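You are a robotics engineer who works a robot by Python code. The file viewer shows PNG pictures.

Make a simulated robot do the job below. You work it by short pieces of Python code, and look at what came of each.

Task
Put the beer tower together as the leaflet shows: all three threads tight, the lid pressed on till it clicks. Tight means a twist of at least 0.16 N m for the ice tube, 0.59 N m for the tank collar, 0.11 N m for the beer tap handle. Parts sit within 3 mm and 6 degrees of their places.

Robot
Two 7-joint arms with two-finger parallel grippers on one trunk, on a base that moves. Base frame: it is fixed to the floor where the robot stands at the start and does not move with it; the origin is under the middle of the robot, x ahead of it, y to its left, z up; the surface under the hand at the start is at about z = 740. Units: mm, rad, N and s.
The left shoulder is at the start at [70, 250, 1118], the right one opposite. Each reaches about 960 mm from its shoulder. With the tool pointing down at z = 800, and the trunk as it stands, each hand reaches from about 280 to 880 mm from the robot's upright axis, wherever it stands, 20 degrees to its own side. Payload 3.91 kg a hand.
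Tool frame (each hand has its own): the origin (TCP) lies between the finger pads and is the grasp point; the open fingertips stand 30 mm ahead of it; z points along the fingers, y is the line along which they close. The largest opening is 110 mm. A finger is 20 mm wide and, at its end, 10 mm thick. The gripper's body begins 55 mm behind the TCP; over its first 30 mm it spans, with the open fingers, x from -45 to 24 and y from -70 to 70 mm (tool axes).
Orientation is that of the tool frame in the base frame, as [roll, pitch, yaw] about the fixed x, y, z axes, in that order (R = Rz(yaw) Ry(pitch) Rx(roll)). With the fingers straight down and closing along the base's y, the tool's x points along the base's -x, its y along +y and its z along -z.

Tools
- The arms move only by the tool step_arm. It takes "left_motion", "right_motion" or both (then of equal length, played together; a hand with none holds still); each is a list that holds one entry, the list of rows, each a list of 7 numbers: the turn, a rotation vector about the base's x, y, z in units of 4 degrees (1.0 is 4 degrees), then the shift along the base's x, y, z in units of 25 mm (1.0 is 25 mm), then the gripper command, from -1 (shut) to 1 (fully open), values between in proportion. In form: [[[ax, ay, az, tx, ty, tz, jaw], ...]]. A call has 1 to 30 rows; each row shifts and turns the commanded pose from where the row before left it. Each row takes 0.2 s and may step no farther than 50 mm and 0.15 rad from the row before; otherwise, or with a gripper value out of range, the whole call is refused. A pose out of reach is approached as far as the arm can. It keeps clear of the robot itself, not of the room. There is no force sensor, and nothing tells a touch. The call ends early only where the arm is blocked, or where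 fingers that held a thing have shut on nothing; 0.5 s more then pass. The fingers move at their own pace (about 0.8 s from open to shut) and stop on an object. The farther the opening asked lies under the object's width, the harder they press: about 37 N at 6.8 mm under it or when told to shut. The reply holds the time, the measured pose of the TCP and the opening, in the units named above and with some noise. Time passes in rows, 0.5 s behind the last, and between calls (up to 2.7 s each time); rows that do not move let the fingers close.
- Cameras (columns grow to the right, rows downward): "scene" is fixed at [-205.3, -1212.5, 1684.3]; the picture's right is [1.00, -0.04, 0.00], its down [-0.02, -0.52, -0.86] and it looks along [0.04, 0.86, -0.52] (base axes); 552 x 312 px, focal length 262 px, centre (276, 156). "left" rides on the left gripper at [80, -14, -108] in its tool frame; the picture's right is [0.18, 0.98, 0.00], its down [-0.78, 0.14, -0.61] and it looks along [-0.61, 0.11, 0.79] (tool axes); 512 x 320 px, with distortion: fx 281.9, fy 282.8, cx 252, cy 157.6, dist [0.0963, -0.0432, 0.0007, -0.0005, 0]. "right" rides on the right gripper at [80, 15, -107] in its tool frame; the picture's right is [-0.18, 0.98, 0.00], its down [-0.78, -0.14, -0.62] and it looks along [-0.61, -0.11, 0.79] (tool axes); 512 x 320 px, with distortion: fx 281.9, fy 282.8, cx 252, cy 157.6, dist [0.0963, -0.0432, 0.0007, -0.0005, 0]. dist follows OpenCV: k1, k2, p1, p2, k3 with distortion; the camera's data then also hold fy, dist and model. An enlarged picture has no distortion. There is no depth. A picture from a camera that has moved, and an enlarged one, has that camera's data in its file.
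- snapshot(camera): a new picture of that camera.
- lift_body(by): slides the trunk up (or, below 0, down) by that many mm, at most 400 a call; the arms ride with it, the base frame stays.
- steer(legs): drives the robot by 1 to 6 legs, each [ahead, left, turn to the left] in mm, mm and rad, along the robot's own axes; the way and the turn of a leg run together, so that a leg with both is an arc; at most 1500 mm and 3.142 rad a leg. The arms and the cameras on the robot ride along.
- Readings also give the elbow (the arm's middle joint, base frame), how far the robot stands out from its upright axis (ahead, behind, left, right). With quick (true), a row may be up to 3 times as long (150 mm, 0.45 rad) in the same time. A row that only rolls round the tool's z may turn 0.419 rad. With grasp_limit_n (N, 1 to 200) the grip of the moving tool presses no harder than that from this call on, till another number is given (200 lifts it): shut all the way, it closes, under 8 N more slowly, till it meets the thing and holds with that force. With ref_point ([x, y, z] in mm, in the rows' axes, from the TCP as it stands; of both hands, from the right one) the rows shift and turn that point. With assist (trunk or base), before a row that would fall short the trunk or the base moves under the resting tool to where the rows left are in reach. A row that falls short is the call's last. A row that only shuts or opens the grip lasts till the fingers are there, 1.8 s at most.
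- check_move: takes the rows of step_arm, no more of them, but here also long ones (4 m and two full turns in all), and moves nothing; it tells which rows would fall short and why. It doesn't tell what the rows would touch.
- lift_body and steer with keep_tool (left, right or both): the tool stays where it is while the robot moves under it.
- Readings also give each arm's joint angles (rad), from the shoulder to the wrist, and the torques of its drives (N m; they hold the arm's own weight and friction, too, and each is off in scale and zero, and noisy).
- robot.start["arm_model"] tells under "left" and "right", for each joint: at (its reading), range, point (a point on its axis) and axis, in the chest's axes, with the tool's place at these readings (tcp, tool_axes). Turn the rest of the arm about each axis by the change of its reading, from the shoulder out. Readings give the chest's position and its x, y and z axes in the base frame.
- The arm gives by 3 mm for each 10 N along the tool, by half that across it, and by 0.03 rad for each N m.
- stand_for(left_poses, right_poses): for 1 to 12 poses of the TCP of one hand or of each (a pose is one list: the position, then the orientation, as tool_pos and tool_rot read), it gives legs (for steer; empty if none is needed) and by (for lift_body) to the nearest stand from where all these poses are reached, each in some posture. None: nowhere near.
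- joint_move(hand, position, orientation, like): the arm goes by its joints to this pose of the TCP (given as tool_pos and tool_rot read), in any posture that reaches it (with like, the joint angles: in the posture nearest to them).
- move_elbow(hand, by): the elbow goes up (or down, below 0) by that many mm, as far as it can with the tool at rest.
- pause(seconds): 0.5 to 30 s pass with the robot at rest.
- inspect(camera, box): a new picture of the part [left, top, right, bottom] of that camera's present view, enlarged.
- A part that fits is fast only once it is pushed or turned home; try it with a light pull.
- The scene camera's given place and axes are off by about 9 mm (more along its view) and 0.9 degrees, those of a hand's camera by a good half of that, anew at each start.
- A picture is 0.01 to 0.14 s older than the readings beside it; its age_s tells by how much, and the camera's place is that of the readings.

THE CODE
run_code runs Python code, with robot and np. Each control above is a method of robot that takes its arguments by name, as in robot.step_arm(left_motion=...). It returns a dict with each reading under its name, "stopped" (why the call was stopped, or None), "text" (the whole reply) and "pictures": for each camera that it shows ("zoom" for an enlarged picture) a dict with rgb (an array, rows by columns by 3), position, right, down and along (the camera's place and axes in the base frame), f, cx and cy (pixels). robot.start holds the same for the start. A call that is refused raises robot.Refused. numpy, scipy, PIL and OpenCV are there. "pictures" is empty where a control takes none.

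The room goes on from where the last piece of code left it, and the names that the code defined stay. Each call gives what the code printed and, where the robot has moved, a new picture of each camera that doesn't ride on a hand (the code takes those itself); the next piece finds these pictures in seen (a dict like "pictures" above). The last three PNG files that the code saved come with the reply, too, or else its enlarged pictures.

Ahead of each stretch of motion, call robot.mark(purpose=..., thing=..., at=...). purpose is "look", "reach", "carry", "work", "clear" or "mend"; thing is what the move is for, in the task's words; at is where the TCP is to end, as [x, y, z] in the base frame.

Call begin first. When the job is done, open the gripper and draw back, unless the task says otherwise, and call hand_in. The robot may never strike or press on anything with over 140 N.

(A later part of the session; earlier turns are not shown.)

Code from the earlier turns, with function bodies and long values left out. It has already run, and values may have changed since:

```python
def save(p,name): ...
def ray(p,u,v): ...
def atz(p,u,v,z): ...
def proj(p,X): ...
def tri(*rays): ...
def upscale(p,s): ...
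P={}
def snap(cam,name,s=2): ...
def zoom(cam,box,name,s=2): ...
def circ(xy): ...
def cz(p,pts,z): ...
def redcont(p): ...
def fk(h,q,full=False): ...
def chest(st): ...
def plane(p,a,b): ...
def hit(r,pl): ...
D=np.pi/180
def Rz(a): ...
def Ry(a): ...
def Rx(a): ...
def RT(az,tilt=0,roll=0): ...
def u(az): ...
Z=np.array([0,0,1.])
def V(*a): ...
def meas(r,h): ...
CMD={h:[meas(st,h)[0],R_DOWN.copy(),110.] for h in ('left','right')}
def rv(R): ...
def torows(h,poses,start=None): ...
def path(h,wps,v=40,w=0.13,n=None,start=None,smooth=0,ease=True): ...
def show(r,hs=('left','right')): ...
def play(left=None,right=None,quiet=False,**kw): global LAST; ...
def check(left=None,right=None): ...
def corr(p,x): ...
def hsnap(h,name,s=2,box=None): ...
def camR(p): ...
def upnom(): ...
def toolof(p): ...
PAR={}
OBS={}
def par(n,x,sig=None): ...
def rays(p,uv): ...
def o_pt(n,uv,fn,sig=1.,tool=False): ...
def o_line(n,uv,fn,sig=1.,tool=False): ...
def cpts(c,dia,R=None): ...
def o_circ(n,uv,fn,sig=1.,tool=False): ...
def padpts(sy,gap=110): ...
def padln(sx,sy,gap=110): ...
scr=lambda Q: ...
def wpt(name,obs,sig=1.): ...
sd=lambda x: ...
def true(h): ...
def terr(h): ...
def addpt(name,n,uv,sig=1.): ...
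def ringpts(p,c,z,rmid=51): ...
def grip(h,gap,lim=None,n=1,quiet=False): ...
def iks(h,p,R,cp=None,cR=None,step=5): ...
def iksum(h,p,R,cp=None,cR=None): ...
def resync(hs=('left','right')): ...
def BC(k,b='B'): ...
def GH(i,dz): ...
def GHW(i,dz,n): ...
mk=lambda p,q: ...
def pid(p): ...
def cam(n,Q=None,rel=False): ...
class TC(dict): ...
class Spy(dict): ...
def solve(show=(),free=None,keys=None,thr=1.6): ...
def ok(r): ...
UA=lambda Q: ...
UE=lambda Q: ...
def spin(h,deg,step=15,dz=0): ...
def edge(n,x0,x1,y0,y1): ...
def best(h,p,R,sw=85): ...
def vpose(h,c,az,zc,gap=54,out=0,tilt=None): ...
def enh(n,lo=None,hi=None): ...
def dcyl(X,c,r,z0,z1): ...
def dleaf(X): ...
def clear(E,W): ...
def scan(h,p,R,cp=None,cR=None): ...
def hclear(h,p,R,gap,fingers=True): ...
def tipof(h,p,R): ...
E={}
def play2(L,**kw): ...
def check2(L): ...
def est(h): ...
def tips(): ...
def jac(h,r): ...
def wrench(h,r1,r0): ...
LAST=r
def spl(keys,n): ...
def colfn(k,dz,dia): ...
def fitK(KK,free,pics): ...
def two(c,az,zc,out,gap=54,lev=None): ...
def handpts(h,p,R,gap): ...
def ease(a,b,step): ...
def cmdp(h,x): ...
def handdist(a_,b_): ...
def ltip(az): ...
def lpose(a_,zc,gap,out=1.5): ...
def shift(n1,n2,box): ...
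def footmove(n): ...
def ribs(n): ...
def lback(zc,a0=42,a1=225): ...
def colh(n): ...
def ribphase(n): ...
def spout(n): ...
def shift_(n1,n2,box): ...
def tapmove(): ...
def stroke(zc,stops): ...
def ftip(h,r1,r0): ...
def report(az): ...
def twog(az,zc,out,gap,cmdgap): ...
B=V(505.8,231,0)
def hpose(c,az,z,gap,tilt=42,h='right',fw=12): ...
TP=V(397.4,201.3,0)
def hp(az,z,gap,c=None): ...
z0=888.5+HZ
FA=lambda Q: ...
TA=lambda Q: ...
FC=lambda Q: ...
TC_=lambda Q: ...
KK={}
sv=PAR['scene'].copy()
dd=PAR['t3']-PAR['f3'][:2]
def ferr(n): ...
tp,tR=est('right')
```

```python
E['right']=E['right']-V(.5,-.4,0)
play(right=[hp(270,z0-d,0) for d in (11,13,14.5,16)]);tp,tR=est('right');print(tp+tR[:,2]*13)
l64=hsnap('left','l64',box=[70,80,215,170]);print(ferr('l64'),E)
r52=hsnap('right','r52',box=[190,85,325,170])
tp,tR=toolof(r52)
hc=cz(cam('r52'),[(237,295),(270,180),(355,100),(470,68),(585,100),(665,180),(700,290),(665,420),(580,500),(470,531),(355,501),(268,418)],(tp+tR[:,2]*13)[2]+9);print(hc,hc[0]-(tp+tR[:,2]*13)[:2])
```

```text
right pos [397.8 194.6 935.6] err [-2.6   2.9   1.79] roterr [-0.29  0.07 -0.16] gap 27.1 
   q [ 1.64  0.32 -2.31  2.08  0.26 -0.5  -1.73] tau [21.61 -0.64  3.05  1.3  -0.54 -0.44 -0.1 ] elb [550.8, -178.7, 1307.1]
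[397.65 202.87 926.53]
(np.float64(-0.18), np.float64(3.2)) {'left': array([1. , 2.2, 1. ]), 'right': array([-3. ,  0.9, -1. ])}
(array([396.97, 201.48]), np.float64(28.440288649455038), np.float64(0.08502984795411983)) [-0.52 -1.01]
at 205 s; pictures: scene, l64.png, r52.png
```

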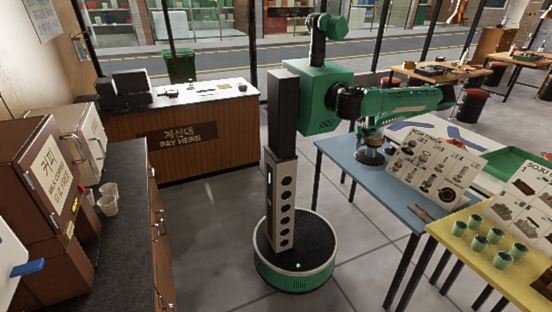

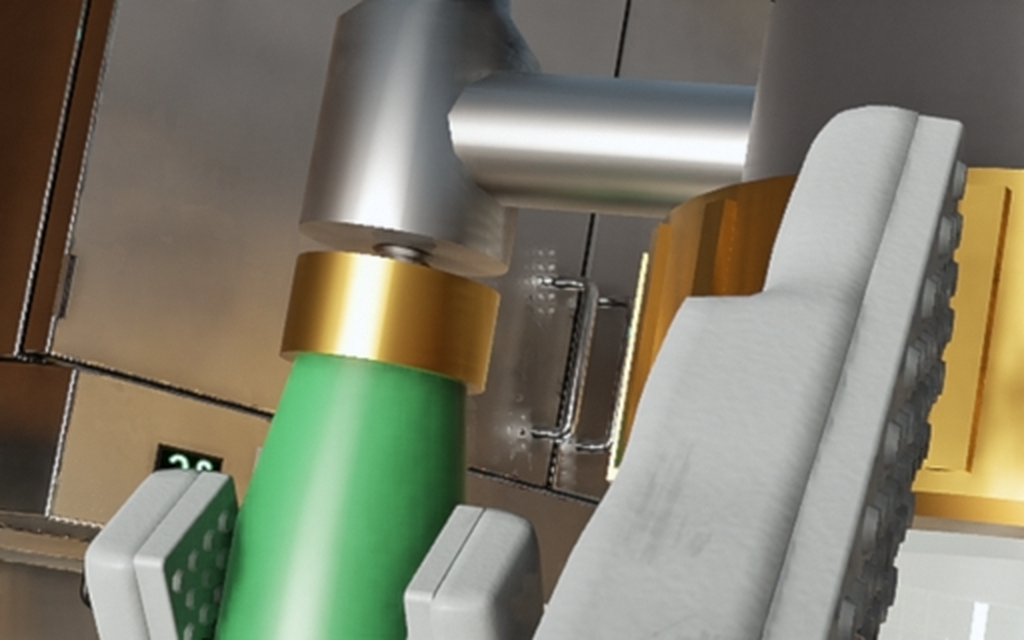

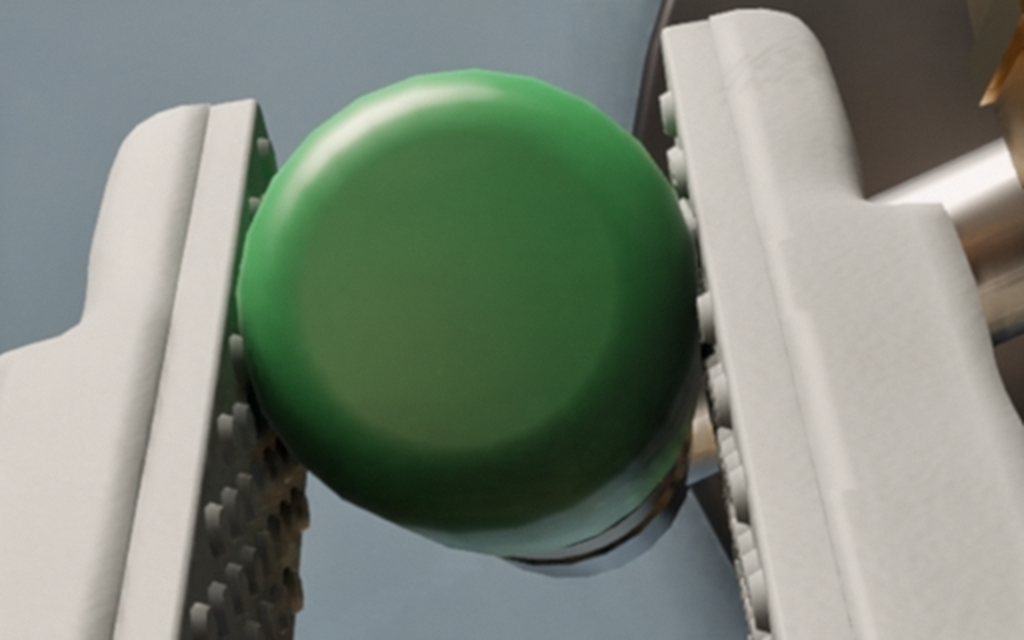

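```python
E['right']=V(-2.6,1.6,-1);TP=V(397.3,201.3,0)
def hp(az,z,gap): return cmdp('right',hpose(TP-u(az)*.8,az,z,gap,fw=13))
def rclear():
    p,R=meas(LAST,'right');print('forearm clearance',clear(np.array(LAST['right_elbow']),p-190*R[:,2]))
def hax(az):
    tp,tR=est('right');x=tp+tR[:,2]*13+u(az)*.8;print('grip axis',x,'off',(x-TP)[:2]);return x
zh=z0-16.5
robot.mark(purpose='work',thing='beer tap handle',at=hp(125,zh,0)[0].tolist())
play(right=[hp(a_,zh,0) for a_ in ease(270,165,7)],grasp_limit_n=18);rclear();hax(165)
l65=hsnap('left','l65',box=[70,80,215,170]);print(ferr('l65'))
s23=zoom('scene',[290,80,440,165],'s23');l66=hsnap('left','l66')
r=check(right=[hp(a_,zh,0) for a_ in ease(165,122,7)])
```

```text
right pos [390.9 202.1 935.3] err [-1.37  0.36  1.99] roterr [-0.44 -0.06 -0.27] gap 27.1 
   q [ 1.23 -0.04 -1.89  1.8   0.74 -1.99 -0.63] tau [18.43 -6.45  4.21  5.21 -0.54  1.74 -0.01] elb [492.0, -47.5, 1157.5]
forearm clearance (np.float64(72.42725417999861), np.float64(237.43980786094784))
grip axis [398.35 199.68 925.5 ] off [ 1.05 -1.62]
(np.float64(-0.19), np.float64(2.87))
every row is in reach
at 209 s; pictures: scene, l65.png, s23.png, l66.png
```

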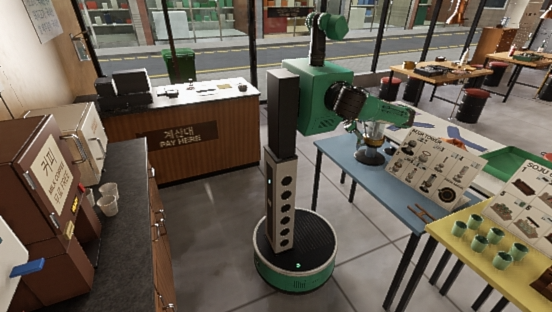

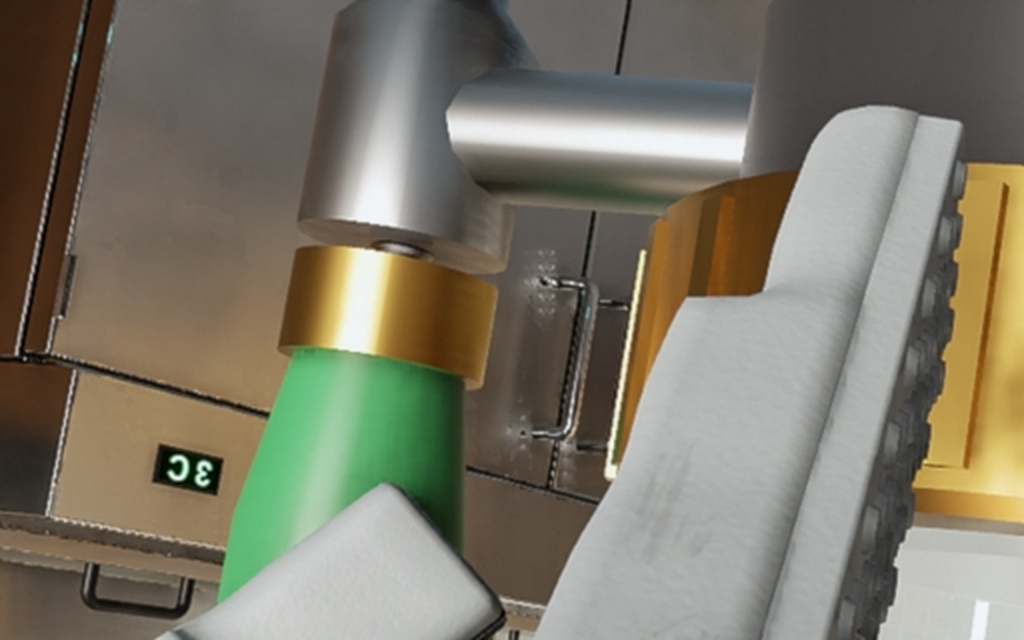

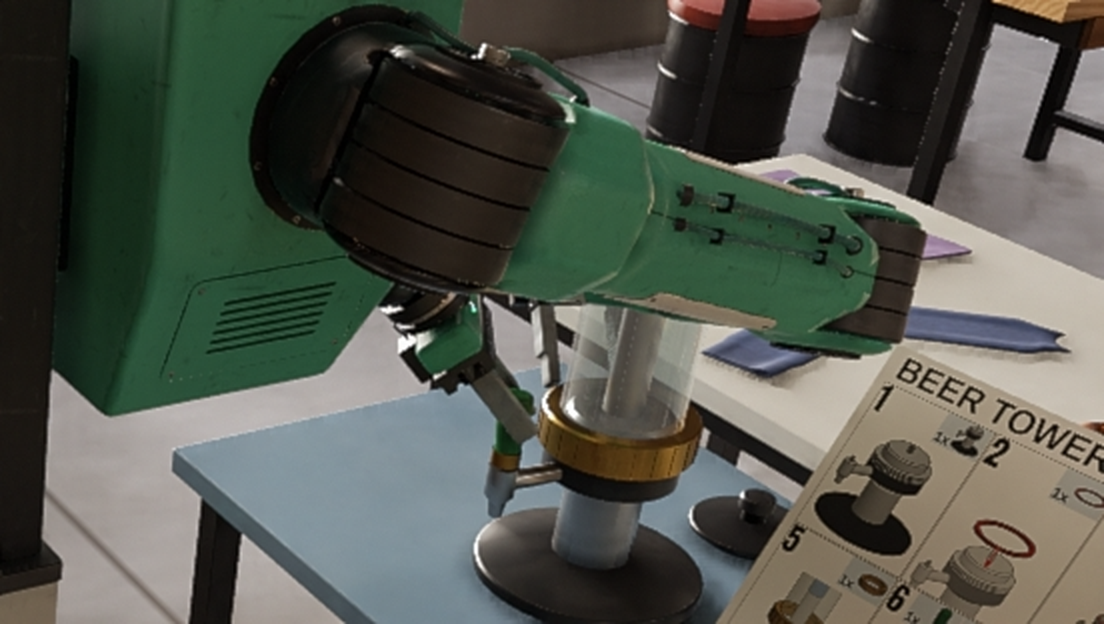

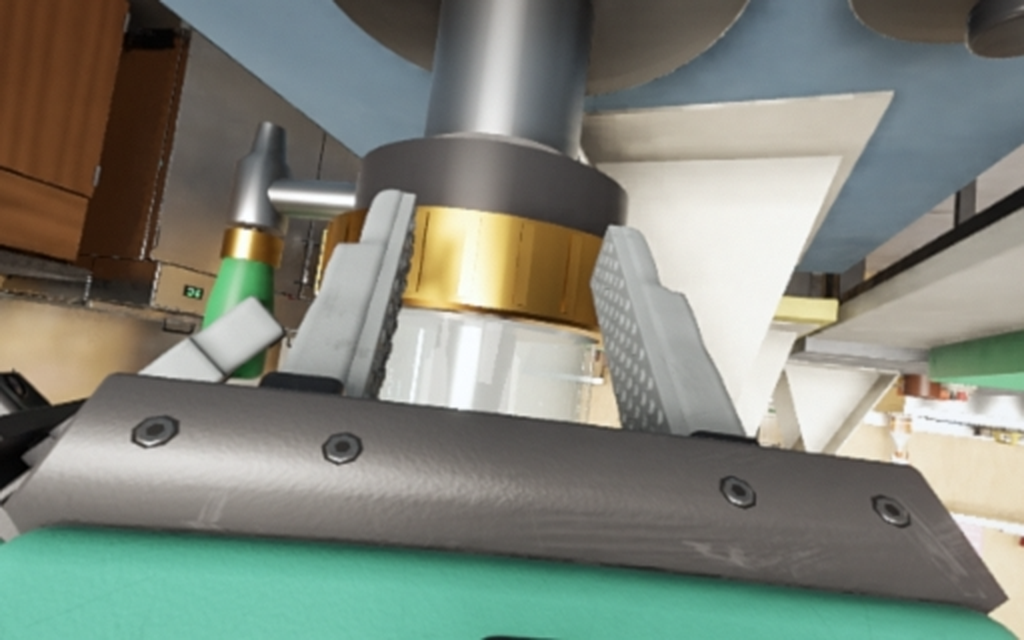

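```python
x=min(iks('right',*meas(LAST,'right')),key=lambda x:np.linalg.norm(x[1]-LAST['right_joint angles']));print(x[0])
for a_ in (165,155,145,135,125):
    p,R,_=hp(a_,zh,0);print(a_,iksum('right',p,R))
    for x in iks('right',p,R):
        if x[1][5]<0 and x[0]%15==0:print('    ',x[0],x[1],x[2].round(),np.round(clear(x[2],x[3])),handdist(CMD['left'],(p,R,40)))
```

```text
85
165  q6+:-20..5,85..135 q6-:-20..5,85..135
     -15 [-0.   -0.34 -0.81  1.8  -0.99 -1.76 -2.05] [112. -66. 926.] [130. 363.] 94
     0 [ 0.15 -0.21 -0.94  1.8  -0.8  -1.93 -1.91] [184. -89. 917.] [130. 349.] 94
     90 [ 1.28 -0.05 -1.94  1.8   0.8  -1.93 -0.6 ] [ 495.  -41. 1176.] [ 71. 243.] 94
     105 [ 1.46 -0.13 -2.09  1.8   0.99 -1.77 -0.46] [ 494.   -7. 1243.] [ 72. 271.] 94
     120 [ 1.63 -0.24 -2.23  1.8   1.15 -1.58 -0.36] [ 474.   30. 1306.] [ 82. 302.] 94
     135 [ 1.78 -0.37 -2.36  1.8   1.3  -1.38 -0.28] [ 437.   67. 1359.] [ 97. 336.] 94
155  q6+:-15..-5,90..135 q6-:-15..-5,90..135
     -15 [ 0.03 -0.38 -0.8   1.72 -1.04 -1.86 -1.91] [121. -48. 933.] [123. 361.] 85
     90 [ 1.28 -0.08 -1.92  1.72  0.9  -1.97 -0.47] [ 489.  -29. 1177.] [ 59. 243.] 85
     105 [ 1.46 -0.16 -2.08  1.72  1.1  -1.8  -0.36] [ 488.    2. 1242.] [ 62. 268.] 85
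     120 [ 1.62 -0.27 -2.22  1.72  1.27 -1.61 -0.28] [ 469.   37. 1303.] [ 74. 300.] 85
     135 [ 1.77 -0.39 -2.35  1.72  1.43 -1.41 -0.23] [ 432.   72. 1356.] [ 90. 333.] 85
145  q6+:90..130 q6-:90..130
     90 [ 1.28 -0.11 -1.9   1.65  1.01 -2.   -0.35] [ 485.  -20. 1177.] [ 47. 244.] 78
     105 [ 1.45 -0.18 -2.06  1.65  1.21 -1.82 -0.26] [ 484.    9. 1241.] [ 51. 266.] 78
     120 [ 1.61 -0.28 -2.21  1.65  1.39 -1.63 -0.2 ] [ 465.   42. 1300.] [ 65. 297.] 78
135  q6+:95..110 q6-:95..130
     105 [ 1.45 -0.19 -2.05  1.57  1.31 -1.84 -0.16] [ 480.   14. 1240.] [ 41. 262.] 67
     120 [ 1.6  -0.29 -2.21  1.57  1.5  -1.65 -0.13] [ 463.   45. 1297.] [ 54. 291.] 67
125  q6-:95..130
     105 [ 1.44 -0.2  -2.04  1.5   1.41 -1.85 -0.06] [ 478.   17. 1238.] [ 29. 257.] 50
     120 [ 1.59 -0.29 -2.2   1.5   1.6  -1.67 -0.05] [ 462.   46. 1293.] [ 43. 284.] 50
at 209 s; pictures: none, as the robot has not moved
```

```python
def Eh(a_): return V(np.interp(a_,[130,200,270],[-.8,-1.2,-2.4]),np.interp(a_,[130,200,270],[.3,.6,1.8]),0)
def hp(az,z,gap):
    x=hpose(TP-u(az)*.8,az,z,gap,fw=13);return (x[0]-Eh(az),x[1],x[2])
zh=924
play(right=[hp(a_,zh,0) for a_ in ease(165,130,6)]);rclear();hax(130)
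l67=hsnap('left','l67',box=[70,80,215,170]);print(ferr('l67'))
if not LAST['stopped']:
    grip('right',40);hax(130)
    l68=hsnap('left','l68',box=[70,80,215,170]);print(ferr('l68'))
    play(right=[hp(a_,zh,40) for a_ in ease(130,272,8.2)]);hax(272)
    l69=hsnap('left','l69',box=[70,80,215,170]);print(ferr('l69'));r53=hsnap('right','r53',box=[190,0,500,194])
```

```text
right pos [392.3 206.  934.6] err [-0.72 -1.05  0.94] roterr [-0.59 -0.19 -0.01] gap 27.1 
   q [ 1.38 -0.18 -1.98  1.54  1.29 -1.94 -0.12] tau [21.34 -6.84  6.49  2.08 -0.97  2.13  0.04] elb [481.8, 6.6, 1213.7]
forearm clearance (np.float64(31.350371924850492), np.float64(249.4202206404425))
grip axis [397.35 199.98 925.19] off [ 0.05 -1.32]
(np.float64(-0.2), np.float64(2.76))
right pos [391.8 209.5 933. ] err [-1.22  2.45 -0.66] roterr [0.06 0.02 0.  ] gap 39.8 
   q [ 1.38 -0.18 -1.98  1.55  1.29 -1.93 -0.11] tau [23.46 -2.56  5.79  3.12 -0.47 -1.06 -0.12] elb [478.4, 6.7, 1213.7]
grip axis [396.17 202.89 923.66] off [-1.13  1.59]
(np.float64(-0.16), np.float64(2.74))
right pos [399.  192.3 933.2] err [-0.98  0.69 -0.46] roterr [-0.28 -0.16  0.17] gap 39.8 
   q [ 1.69  0.27 -2.38  2.06  0.14 -0.45 -1.59] tau [24.15 -0.61  4.28  3.8  -0.73  0.   -0.17] elb [549.4, -161.8, 1329.9]
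grip axis [398.48 200.27 923.71] off [ 1.18 -1.03]
(np.float64(-0.23), np.float64(2.73))
at 216 s; pictures: scene, l68.png, l69.png, r53.png
```

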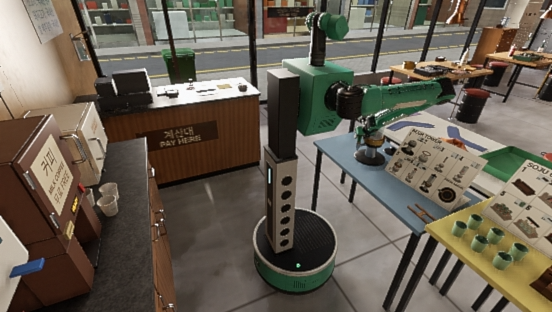

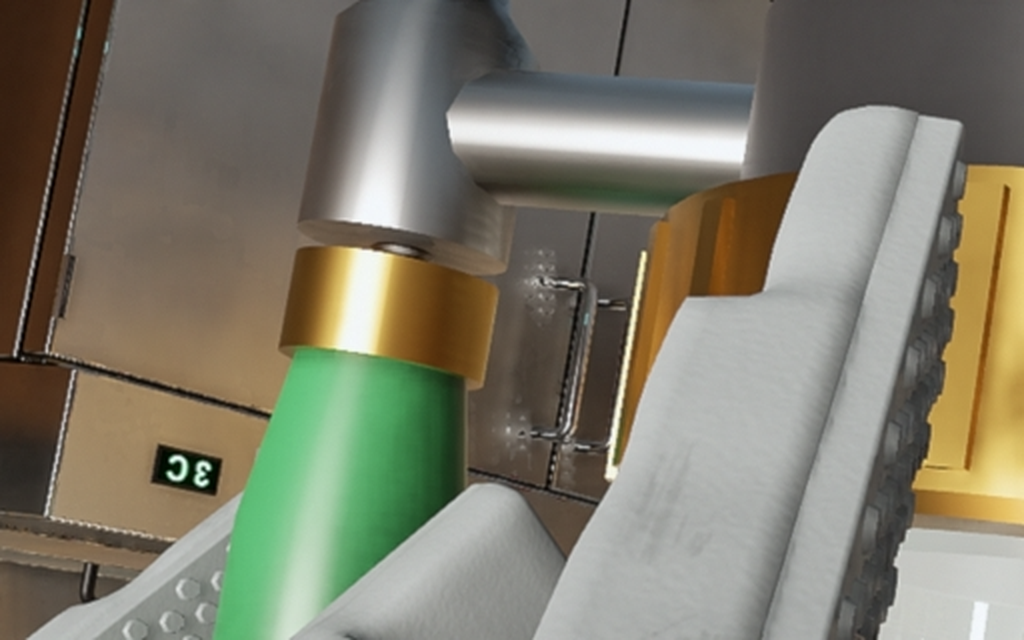

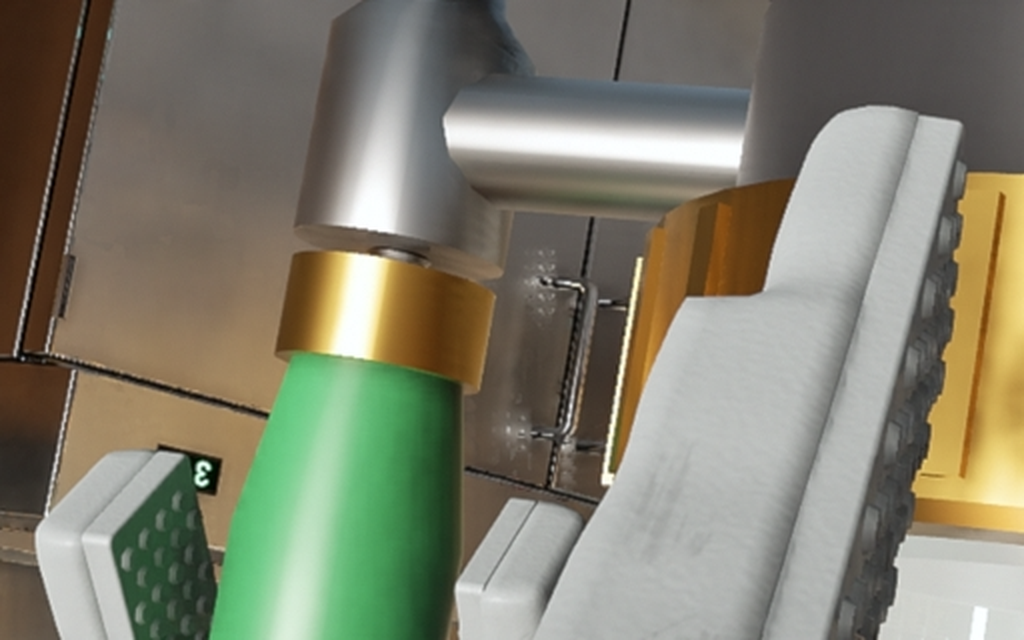

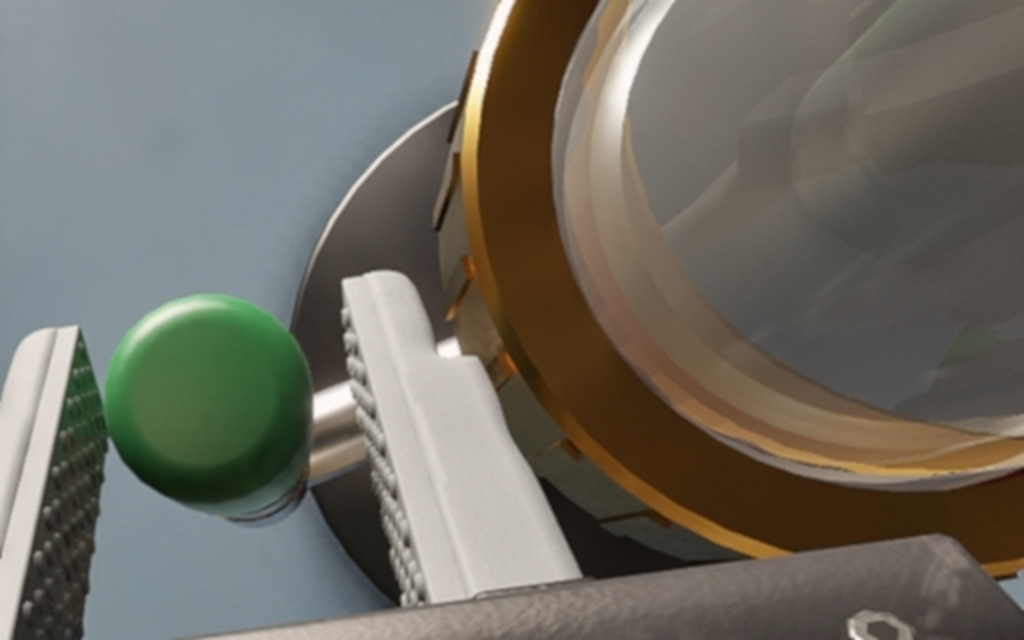

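```python
TP=V(397.2,200.7,0)
def Eh(a_): return V(np.interp(a_,[130,272],[-1.6,-1.2]),np.interp(a_,[130,272],[1.8,.8]),0)
AZ0,AZ1=272,130
def hstroke(lim=15):
    grip('right',0,lim,quiet=True)
    r=play(right=[hp(a_,zh-(AZ0-a_)/300,0) for a_ in ease(AZ0,AZ1,7.5)],quiet=True);rclear();hax(AZ1)
    hsnap('left','ly',box=[70,80,215,170]);f_=ferr('ly');print(f_,r['right_joint torques'],r['right_finger_gap']);return f_[1]
def hback():
    grip('right',40,quiet=True);print('   open',LAST['right_joint torques'])
    play(right=[hp(a_,zh,40) for a_ in ease(AZ1,AZ0,8.3)],quiet=True)
hg=2.73
for i in range(3):
    if i:hback()
    g_=hstroke();zh-=.47;d_=hg-g_;hg=g_
    if d_<.35 or LAST['stopped']:break
s24=zoom('scene',[330,112,422,164],'s24')
```

```text
forearm clearance (np.float64(34.6083185812125), np.float64(256.23158669414585))
grip axis [397.42 200.58 923.78] off [ 0.22 -0.12]
(np.float64(-0.24), np.float64(2.2)) [22.82, -3.06, 5.7, 3.51, -0.29, -0.78, -0.26] 27.1
   open [24.13, -2.29, 5.24, 2.72, -0.55, -0.89, -0.16]
forearm clearance (np.float64(32.933719665047164), np.float64(253.61586634846395))
grip axis [398.65 199.42 923.68] off [ 1.45 -1.28]
(np.float64(-0.22), np.float64(1.69)) [22.17, -5.35, 6.46, 4.97, -0.34, 0.38, -0.09] 27.1
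   open [23.62, -2.5, 5.48, 2.71, -0.56, -0.91, -0.12]
forearm clearance (np.float64(37.199158493235544), np.float64(262.4146089991429))
grip axis [398.35 199.4  923.9 ] off [ 1.15 -1.3 ]
(np.float64(-0.27), np.float64(1.2)) [21.58, -6.08, 6.45, 4.03, 0.0, 0.46, -0.05] 27.2
at 243 s; pictures: scene, ly.png, s24.png
```

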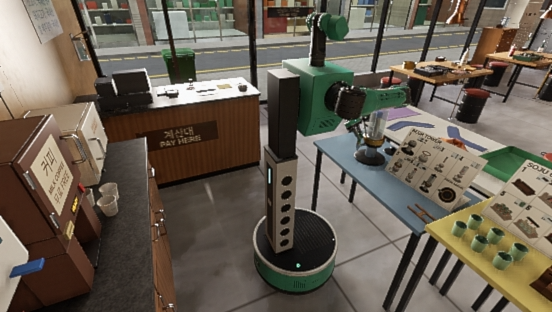

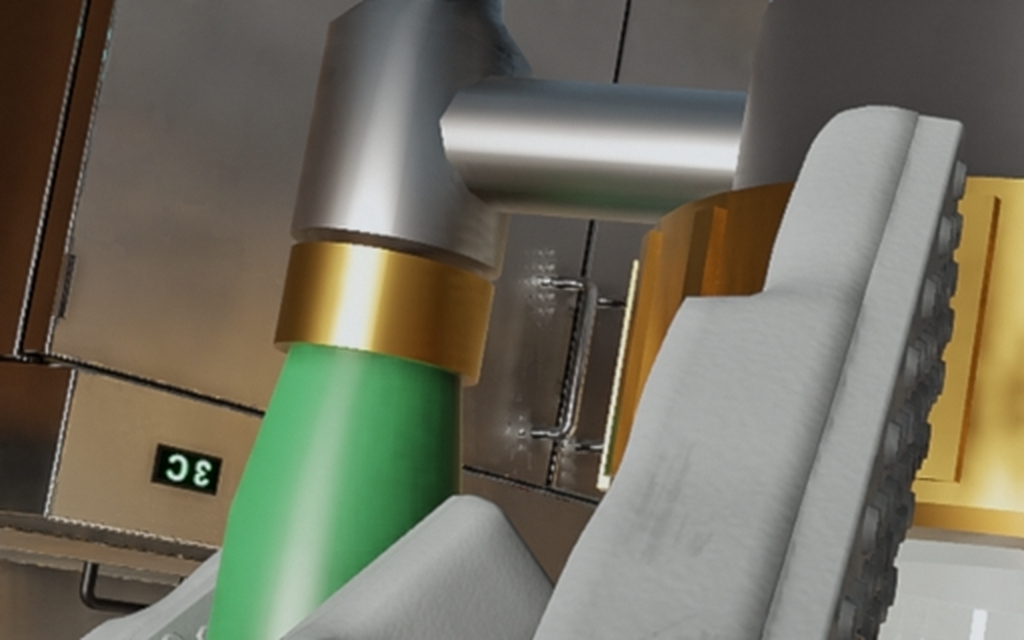

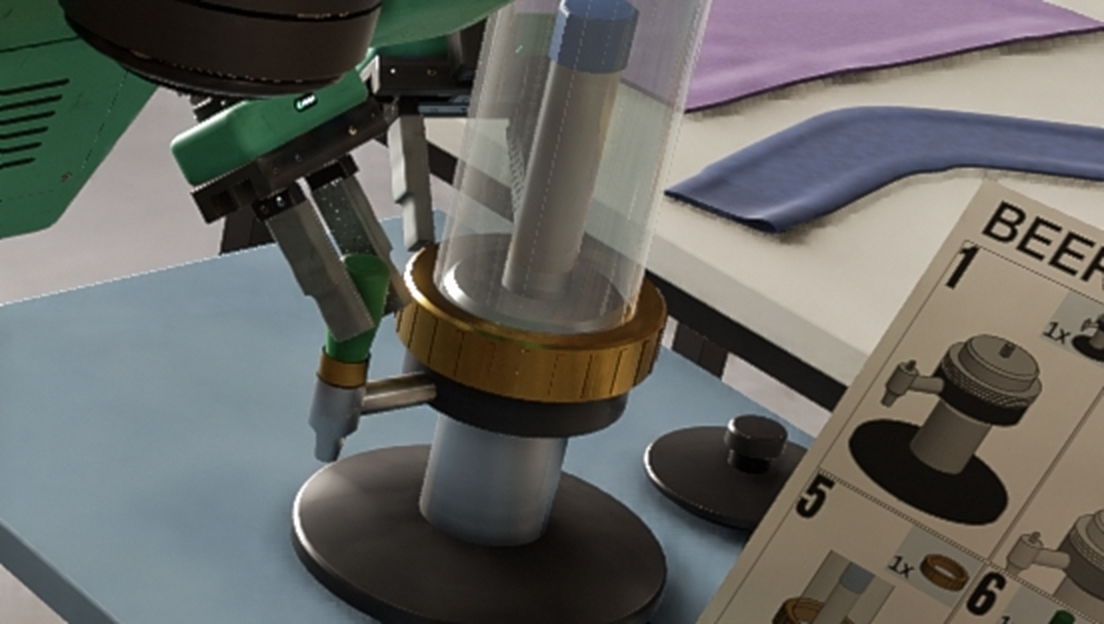

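```python
for i in range(2):
    hback()
    g_=hstroke(20);zh-=.47;d_=hg-g_;hg=g_
    if d_<.35 or LAST['stopped']:break
print(tapmove())
```

```text
open [24.35, -2.06, 5.42, 2.34, -0.57, -0.93, -0.14]
forearm clearance (np.float64(34.74303001061506), np.float64(257.38679089078676))
grip axis [398.53 200.13 922.48] off [ 1.33 -0.57]
(np.float64(-0.21), np.float64(0.69)) [22.67, -4.75, 7.08, 3.56, -0.57, 0.8, -0.09] 27.1
   open [24.08, -2.3, 5.18, 2.12, -0.57, -0.85, -0.15]
forearm clearance (np.float64(35.09759366319), np.float64(258.26466033006))
grip axis [397.84 199.81 923.75] off [ 0.64 -0.89]
(np.float64(-0.24), np.float64(0.19)) [22.85, -4.24, 6.55, 2.97, -0.54, 0.51, -0.1] 27.1
[-1. -1.]
at 265 s; pictures: scene, ly.png, sx.png
```

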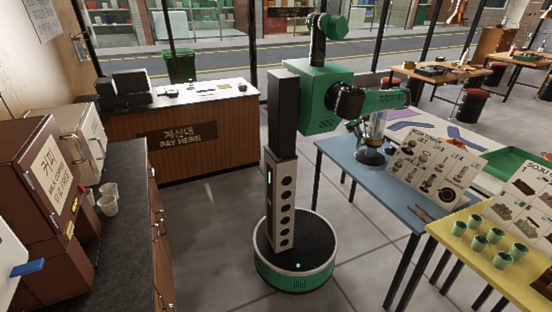

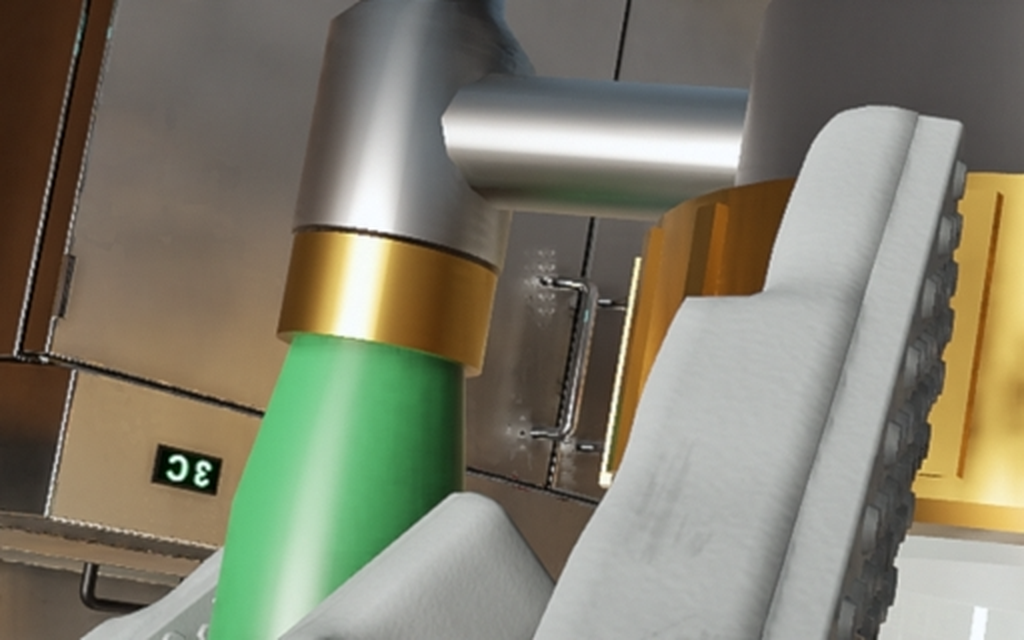

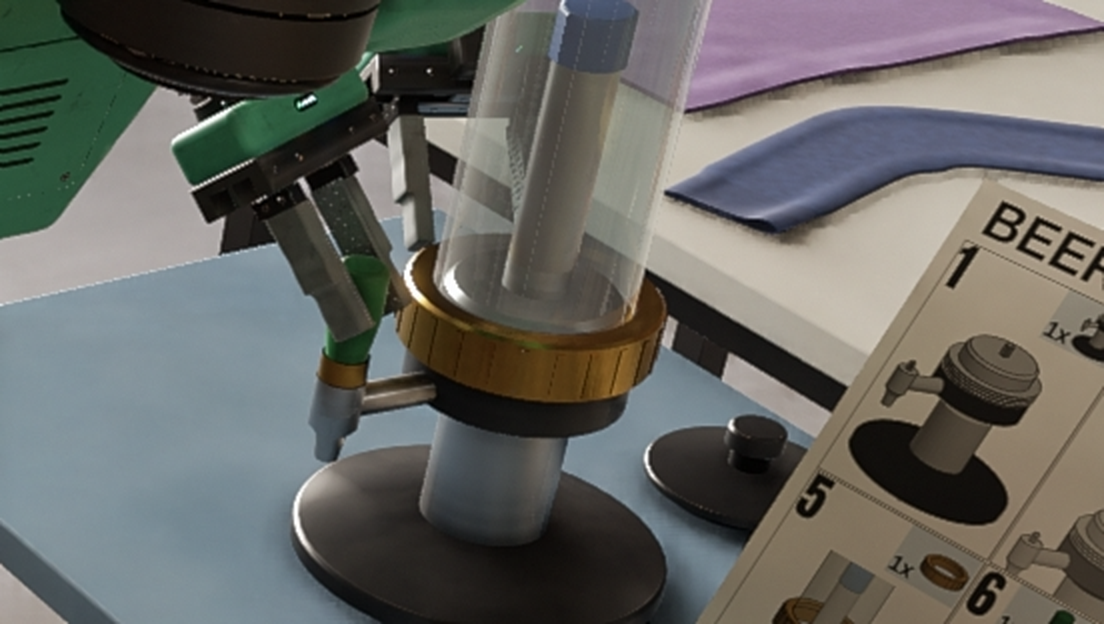

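```python
hback();r=grip('right',0,32,quiet=True);print(r['right_joint torques']);a0=AZ0;hits=0
for a1 in (232,212,197,182,165,148,130):
    r=play(right=[hp(a_,zh,0) for a_ in ease(a0,a1,6)],quiet=True);a0=a1
    hsnap('left','ly',box=[70,80,215,170]);print(a1,ferr('ly'),r['right_joint torques'],r['right_finger_gap'],rv(est('right')[1]@CMD['right'][1].T)/D)
    hits+=r['right_joint torques'][6]>.04
    if hits>=2 or r['stopped']:break
print(tapmove())
```

```text
open [23.99, -2.41, 5.5, 2.59, -0.6, -0.82, -0.1]
[23.42, -2.03, 4.74, 5.99, -0.69, 0.53, -0.12]
232 (np.float64(-0.22), np.float64(-0.04)) [21.93, -2.47, 5.44, 6.12, -1.03, 0.17, -0.17] 26.7 [-0.21  0.09  0.66]
212 (np.float64(-0.23), np.float64(-0.09)) [19.4, -4.66, 5.03, 8.39, -0.75, 1.2, -0.22] 26.7 [-0.18  0.06  0.27]
197 (np.float64(-0.24), np.float64(-0.17)) [20.59, -4.6, 5.49, 7.61, -0.94, 0.18, -0.18] 26.7 [-0.15  0.1   0.28]
182 (np.float64(-0.23), np.float64(-0.16)) [18.82, -6.73, 5.36, 8.54, -0.5, 0.15, -0.13] 26.7 [-0.11  0.01  0.39]
165 (np.float64(-0.21), np.float64(-0.21)) [20.52, -5.72, 5.87, 5.43, -0.49, -0.34, -0.16] 26.7 [-0.09  0.    0.51]
148 (np.float64(-0.24), np.float64(-0.28)) [21.44, -4.66, 6.65, 4.66, -0.62, 0.66, -0.22] 26.7 [-0.16 -0.02  0.52]
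130 (np.float64(-0.26), np.float64(-0.39)) [22.43, -5.22, 6.76, 3.27, -0.44, 0.11, -0.11] 26.7 [-0.18 -0.01  0.45]
[-1. -2.]
at 280 s; pictures: scene, ly.png, sx.png
```

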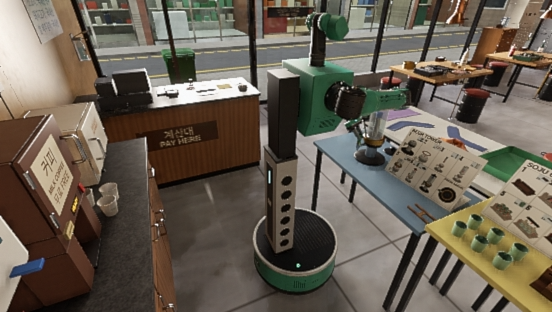

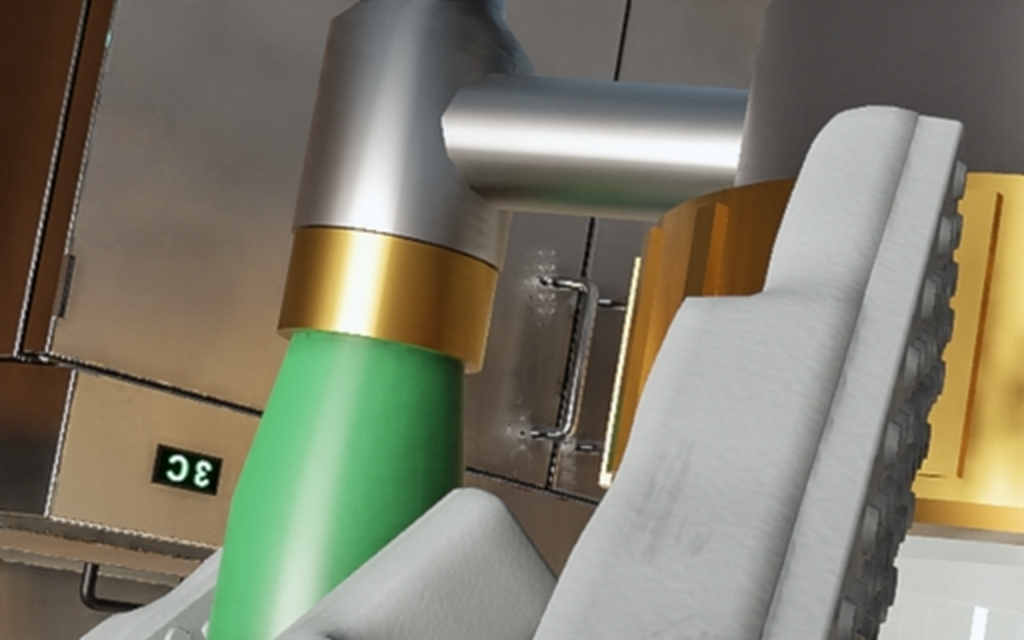

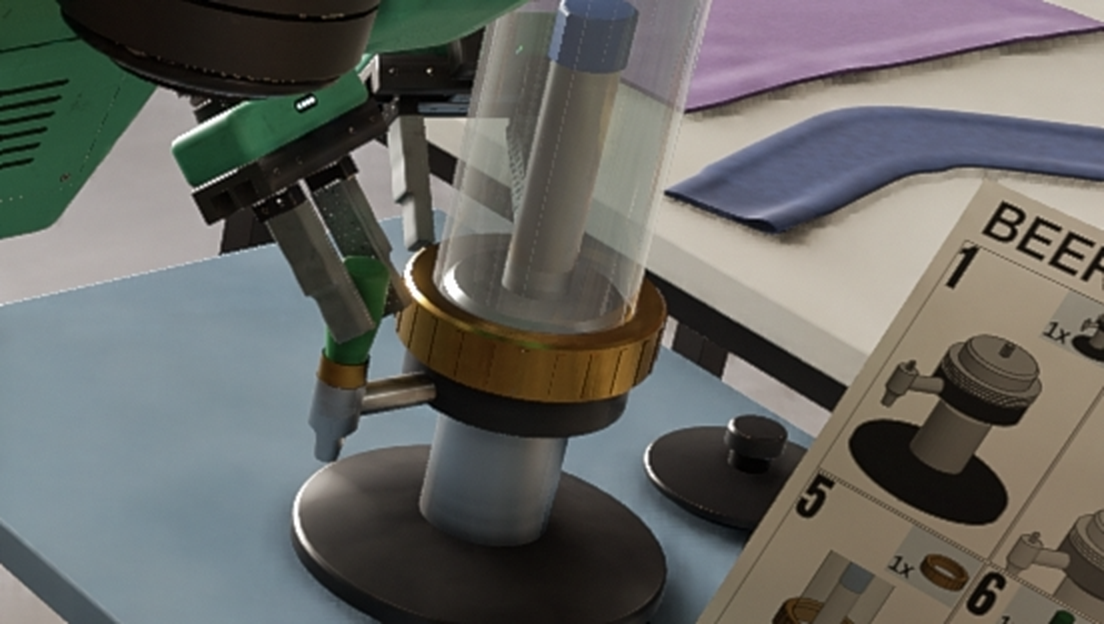

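```python
zh-=.4
hback();r=grip('right',0,32,quiet=True);print(r['right_joint torques']);a0=AZ0;hits=0
for a1 in (215,185,170,157,144,130):
    r=play(right=[hp(a_,zh,0) for a_ in ease(a0,a1,6)],quiet=True);a0=a1
    hsnap('left','ly',box=[70,80,215,170]);print(a1,ferr('ly'),r['right_joint torques'],r['right_finger_gap'],rv(est('right')[1]@CMD['right'][1].T)/D)
    hsnap('right','rh%d'%a1,box=[190,85,325,170])
    hits+=r['right_joint torques'][6]>.02
    if hits>=2 or r['stopped']:break
print(tapmove());save(P['ly'],'ly.png')
```

```text
open [23.98, -2.27, 5.51, 2.61, -0.6, -0.88, -0.18]
[22.86, -2.28, 4.41, 6.13, -0.7, 1.0, -0.1]
215 (np.float64(-0.23), np.float64(-0.59)) [20.0, -3.41, 4.74, 8.87, -0.66, 0.95, 0.01] 26.5 [-0.36 -0.21  0.39]
185 (np.float64(-0.24), np.float64(-0.67)) [19.05, -6.27, 5.96, 8.46, -0.55, 0.45, 0.22] 26.6 [-0.45 -0.06  0.57]
170 (np.float64(-0.21), np.float64(-0.71)) [21.79, -5.48, 6.87, 6.14, -0.61, -0.81, 0.17] 26.7 [-0.01  0.09  1.07]
[-1. -2.]
at 292 s; pictures: scene, rh170.png, sx.png, ly.png
```

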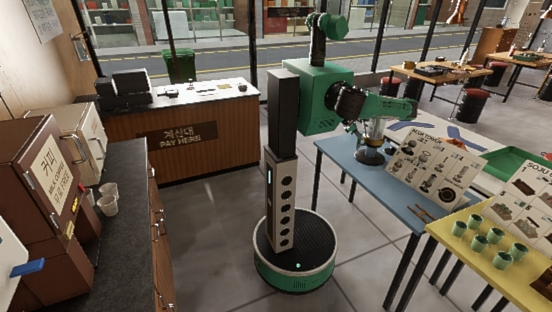

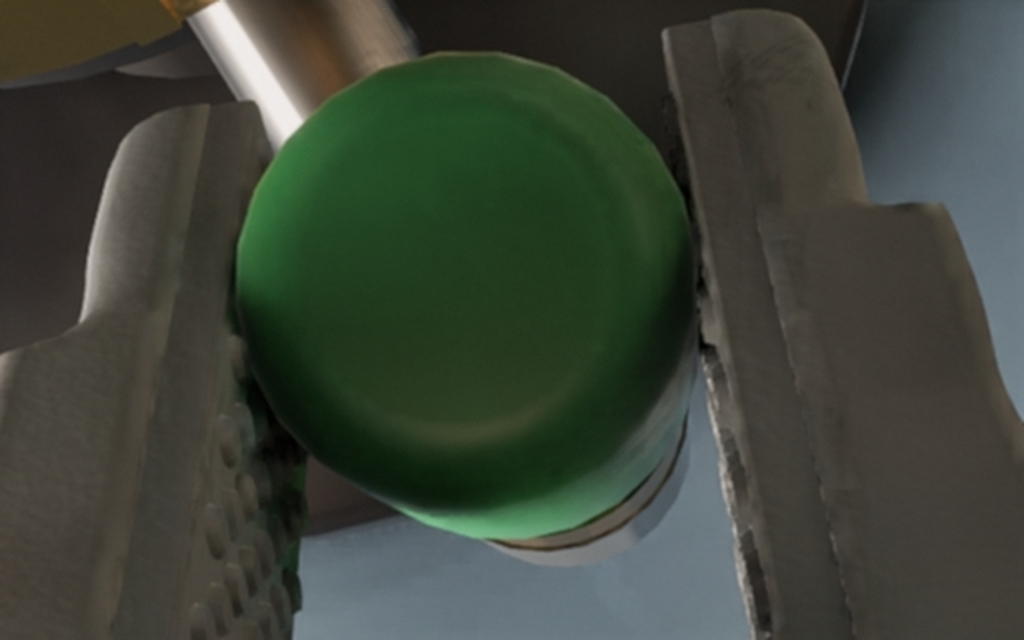

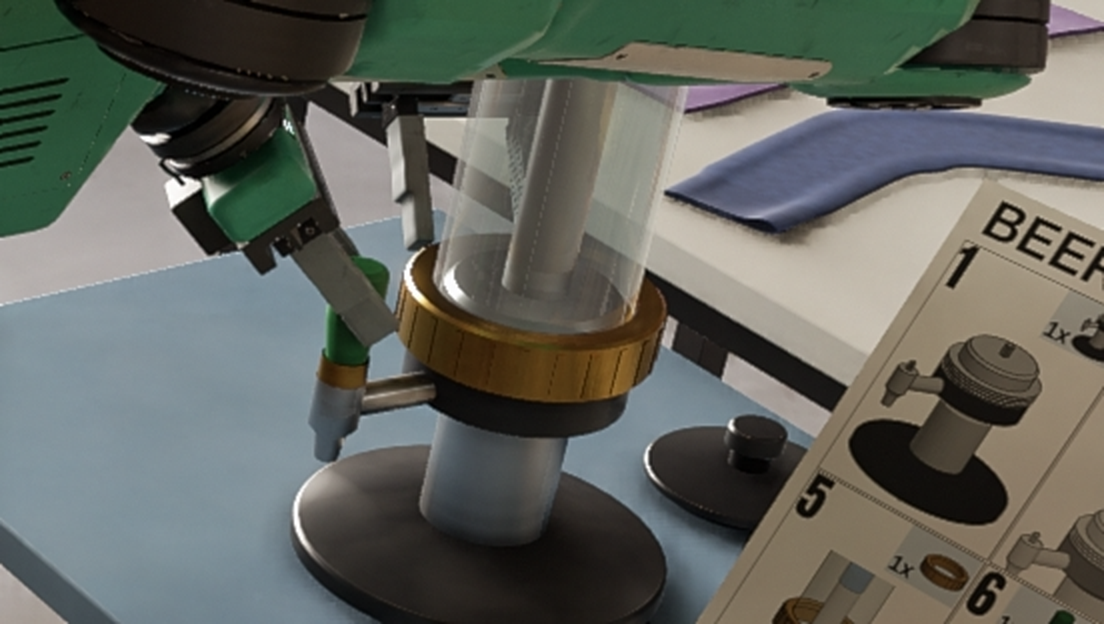

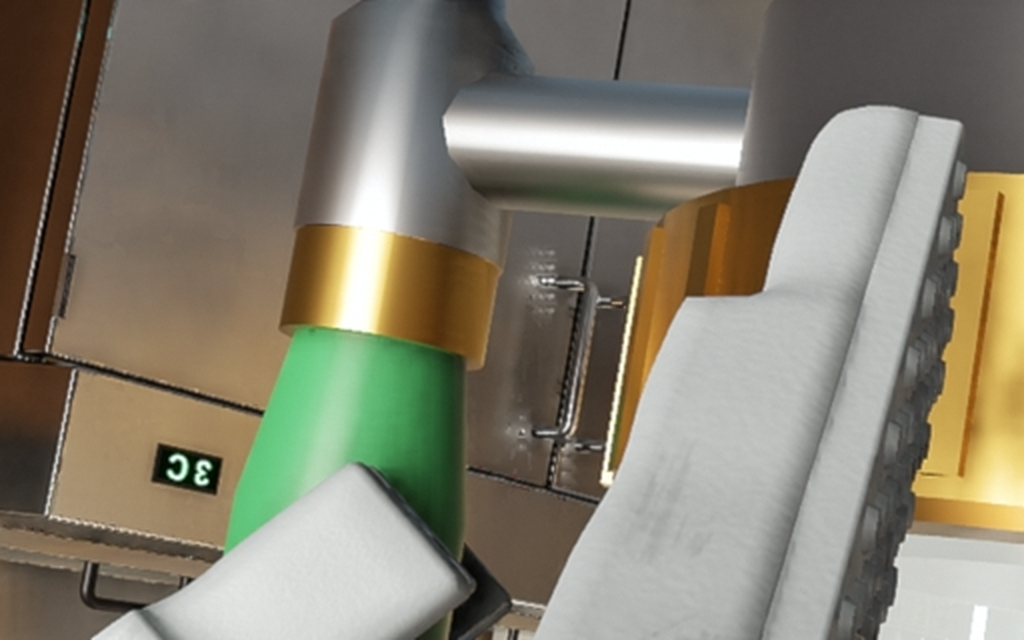

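```python
par('lrimb',[748,108]);par('knobb',[768,32]);par('neck',[759,22])
OBS['lid_l46']=o_circ('l46',[(709,157),(740,183),(790,206),(890,223),(950,208),(985,175),(988,150)],BC('lrim','lid'),1.5)
OBS['lidb_l46']=o_circ('l46',[(735,122),(790,97),(850,90),(910,96),(960,119)],BC('lrimb','lid'),1.5)
OBS['lidb_l9']=o_circ('l9',[(260,235),(330,170),(430,120),(550,99),(660,113),(730,157)],BC('lrimb','lid'),1.5)
OBS['lidd']=lambda Q:(Q['lrimb'][1:]-Q['lrim'][1:])/.5
OBS['knob_l46']=o_circ('l46',[(796,243),(812,257),(836,261),(862,257),(875,244)],BC('knob','lid'),1.5)
OBS['knobb_l46']=o_circ('l46',[(800,213),(818,204),(840,202),(862,206),(877,216)],BC('knobb','lid'),1.5)
OBS['knobb_l9']=o_circ('l9',[(462,378),(490,352),(535,343),(580,353),(610,378)],BC('knobb','lid'),1.5)
OBS['neck_l9']=o_circ('l9',[(465,350),(490,327),(525,320),(555,328),(572,345)],BC('neck','lid'),1.5)
OBS['neck_l46']=o_circ('l46',[(813,188),(825,181),(840,179),(856,182),(867,190)],BC('neck','lid'),1.5)
solve(['lid','lrim','lrimb','knob','knobb','neck','table'])
LD=V(*PAR['lid'],0)
def kpose(c,zcorner,gap,az=115,tilt=30):
    R=RT(az+180,tilt,0);return (V(c[0],c[1],zcorner)-u(az)*2-R@V(9.6,0,29.6),R,gap)
for az,tl in ((115,30),(105,30),(120,35),(110,25)):
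    x=kpose(LD,763,52,az,tl);print(az,tl,scan('left',*x[:2]),hclear('left',*x),scan('left',*kpose(LD,950,52,az,tl)[:2]))
    check(left=[kpose(LD,830,52,az,tl),x,kpose(LD+V(-20,30,0),1000,52,az,tl),kpose(LD+V(-50,20,0),1150,52,az,tl),kpose(B,1130,52,az,tl),kpose(B,1095,52,az,tl)])
```

```text
table [738.41] +- [0.48]
lid [683.32 288.59] +- [0.83 0.39]
lrim [751.25 109.79] +- [0.99 0.43]
knob [782.16  32.11] +- [0.89 0.32]
lrimb [747.61 109.67] +- [0.99 0.62]
knobb [771.12  31.19] +- [1.02 1.02]
neck [759.24  21.95] +- [1.04 0.95]
{'pl2': 5.6, 'pl4': 3.2, 'pl5': 2.1, 'pl7': 2.6, 'cr1g': 1.8, 'gi3b': 2.5, 'bch_r6': 1.7, 'ghi': 2.4, 'gho_l': 1.7, 'bch_r8': 1.9, 'ghib_l11': 2.0, 'knob_r8': 2.1, 'ci_r24': 2.8, 'lid_l46': 7.8, 'lidb_l46': 2.3}
115 30 45:35/173 60:41/173 75:45/173 90:47/173 105:47/173 120:44/173 {'tank': 63, 'tap': 211, 'handle': 237, 'leaf': 126, 'table': 26} 45:63/212 60:75/212 75:84/212 90:90/212 105:94/212 120:96/212
every row is in reach
105 30 45:25/176 60:28/176 75:30/177 90:31/177 105:30/177 120:29/176 {'tank': 64, 'tap': 214, 'handle': 244, 'leaf': 136, 'table': 26} 45:66/215 60:79/215 75:89/215 90:96/215 105:100/215 120:103/215
every row is in reach
120 35 45:47/188 60:53/188 75:58/188 90:60/188 105:60/188 120:57/188 {'tank': 60, 'tap': 207, 'handle': 238, 'leaf': 129, 'table': 26} 45:69/219 60:79/219 75:86/219 90:90/219 105:93/219 120:94/219
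every row is in reach
110 25 45:20/157 60:25/157 75:29/157 90:30/157 105:30/157 120:27/157 {'tank': 64, 'tap': 214, 'handle': 235, 'leaf': 122, 'table': 25} 45:55/204 60:69/204 75:79/204 90:87/204 105:92/204 120:95/204
every row is in reach
at 292 s; pictures: scene
```

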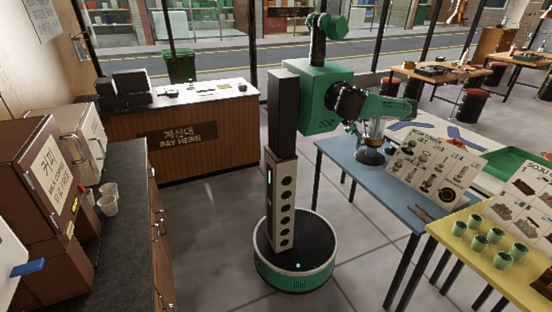

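```python
del OBS['lid_l46']
robot.mark(purpose='clear',thing='beer tap handle',at=[480,20,1095])
grip('right',44,quiet=True)
p0,R0r,_=CMD['right']
pr=path('right',[(p0-R0r[:,2]*55,),(V(370,110,1030),RT(45,62,180)),(V(480,20,1095),RT(83,90,180))],smooth=1)
pre=cmdp('left',kpose(LD,800,52))
pl_=path('left',[(V(600,368,895),RT(-78,38)),pre],v=25,smooth=1.5)
n=max(len(pl_),len(pr));pl_+=[pl_[-1]]*(n-len(pl_));pr+=[pr[-1]]*(n-len(pr))
print([hclear('left',*x)['tank'] for x in pl_],[hclear('right',*x)['tank'] for x in pr]);print([scan('left',*x[:2]) for x in pl_[:11:2]])
if ok(check(pl_,pr)):
    robot.mark(purpose='reach',thing='lid',at=kpose(LD,763,52)[0].tolist())
    play(pl_,pr)
    l70=hsnap('left','l70',box=[110,0,390,175]);r54=hsnap('right','r54');s25=zoom('scene',[330,85,440,170],'s25')
```

```text
[35, 39, 47, 56, 62, 60, 53, 50, 51, 58, 61, 61, 61, 61, 61, 61, 61] [46, 63, 70, 72, 76, 80, 85, 91, 97, 99, 99, 100, 103, 108, 116, 125, 131]
['45:138/306 60:139/306 75:139/306 90:139/306 105:139/306 120:139/306', '45:142/298 60:145/298 75:146/298 90:146/298 105:146/298 120:146/298', '45:132/280 60:137/280 75:141/280 90:142/280 105:142/280 120:141/280', '45:103/243 60:110/243 75:114/243 90:116/243 105:117/243 120:115/243', '45:69/200 60:76/200 75:80/200 90:83/200 105:83/200 120:81/200', '45:41/168 60:48/168 75:52/168 90:55/168 105:55/168 120:52/168']
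right hand would fall short: row 11 (row 11: joint 3, 4 at its end (1 is at the shoulder); short by 6.0 mm and 0.035 rad; another posture of the arm reaches the last pose; with assist the robot looks for a place from which the rows are in reach)
at 293 s; pictures: scene
```

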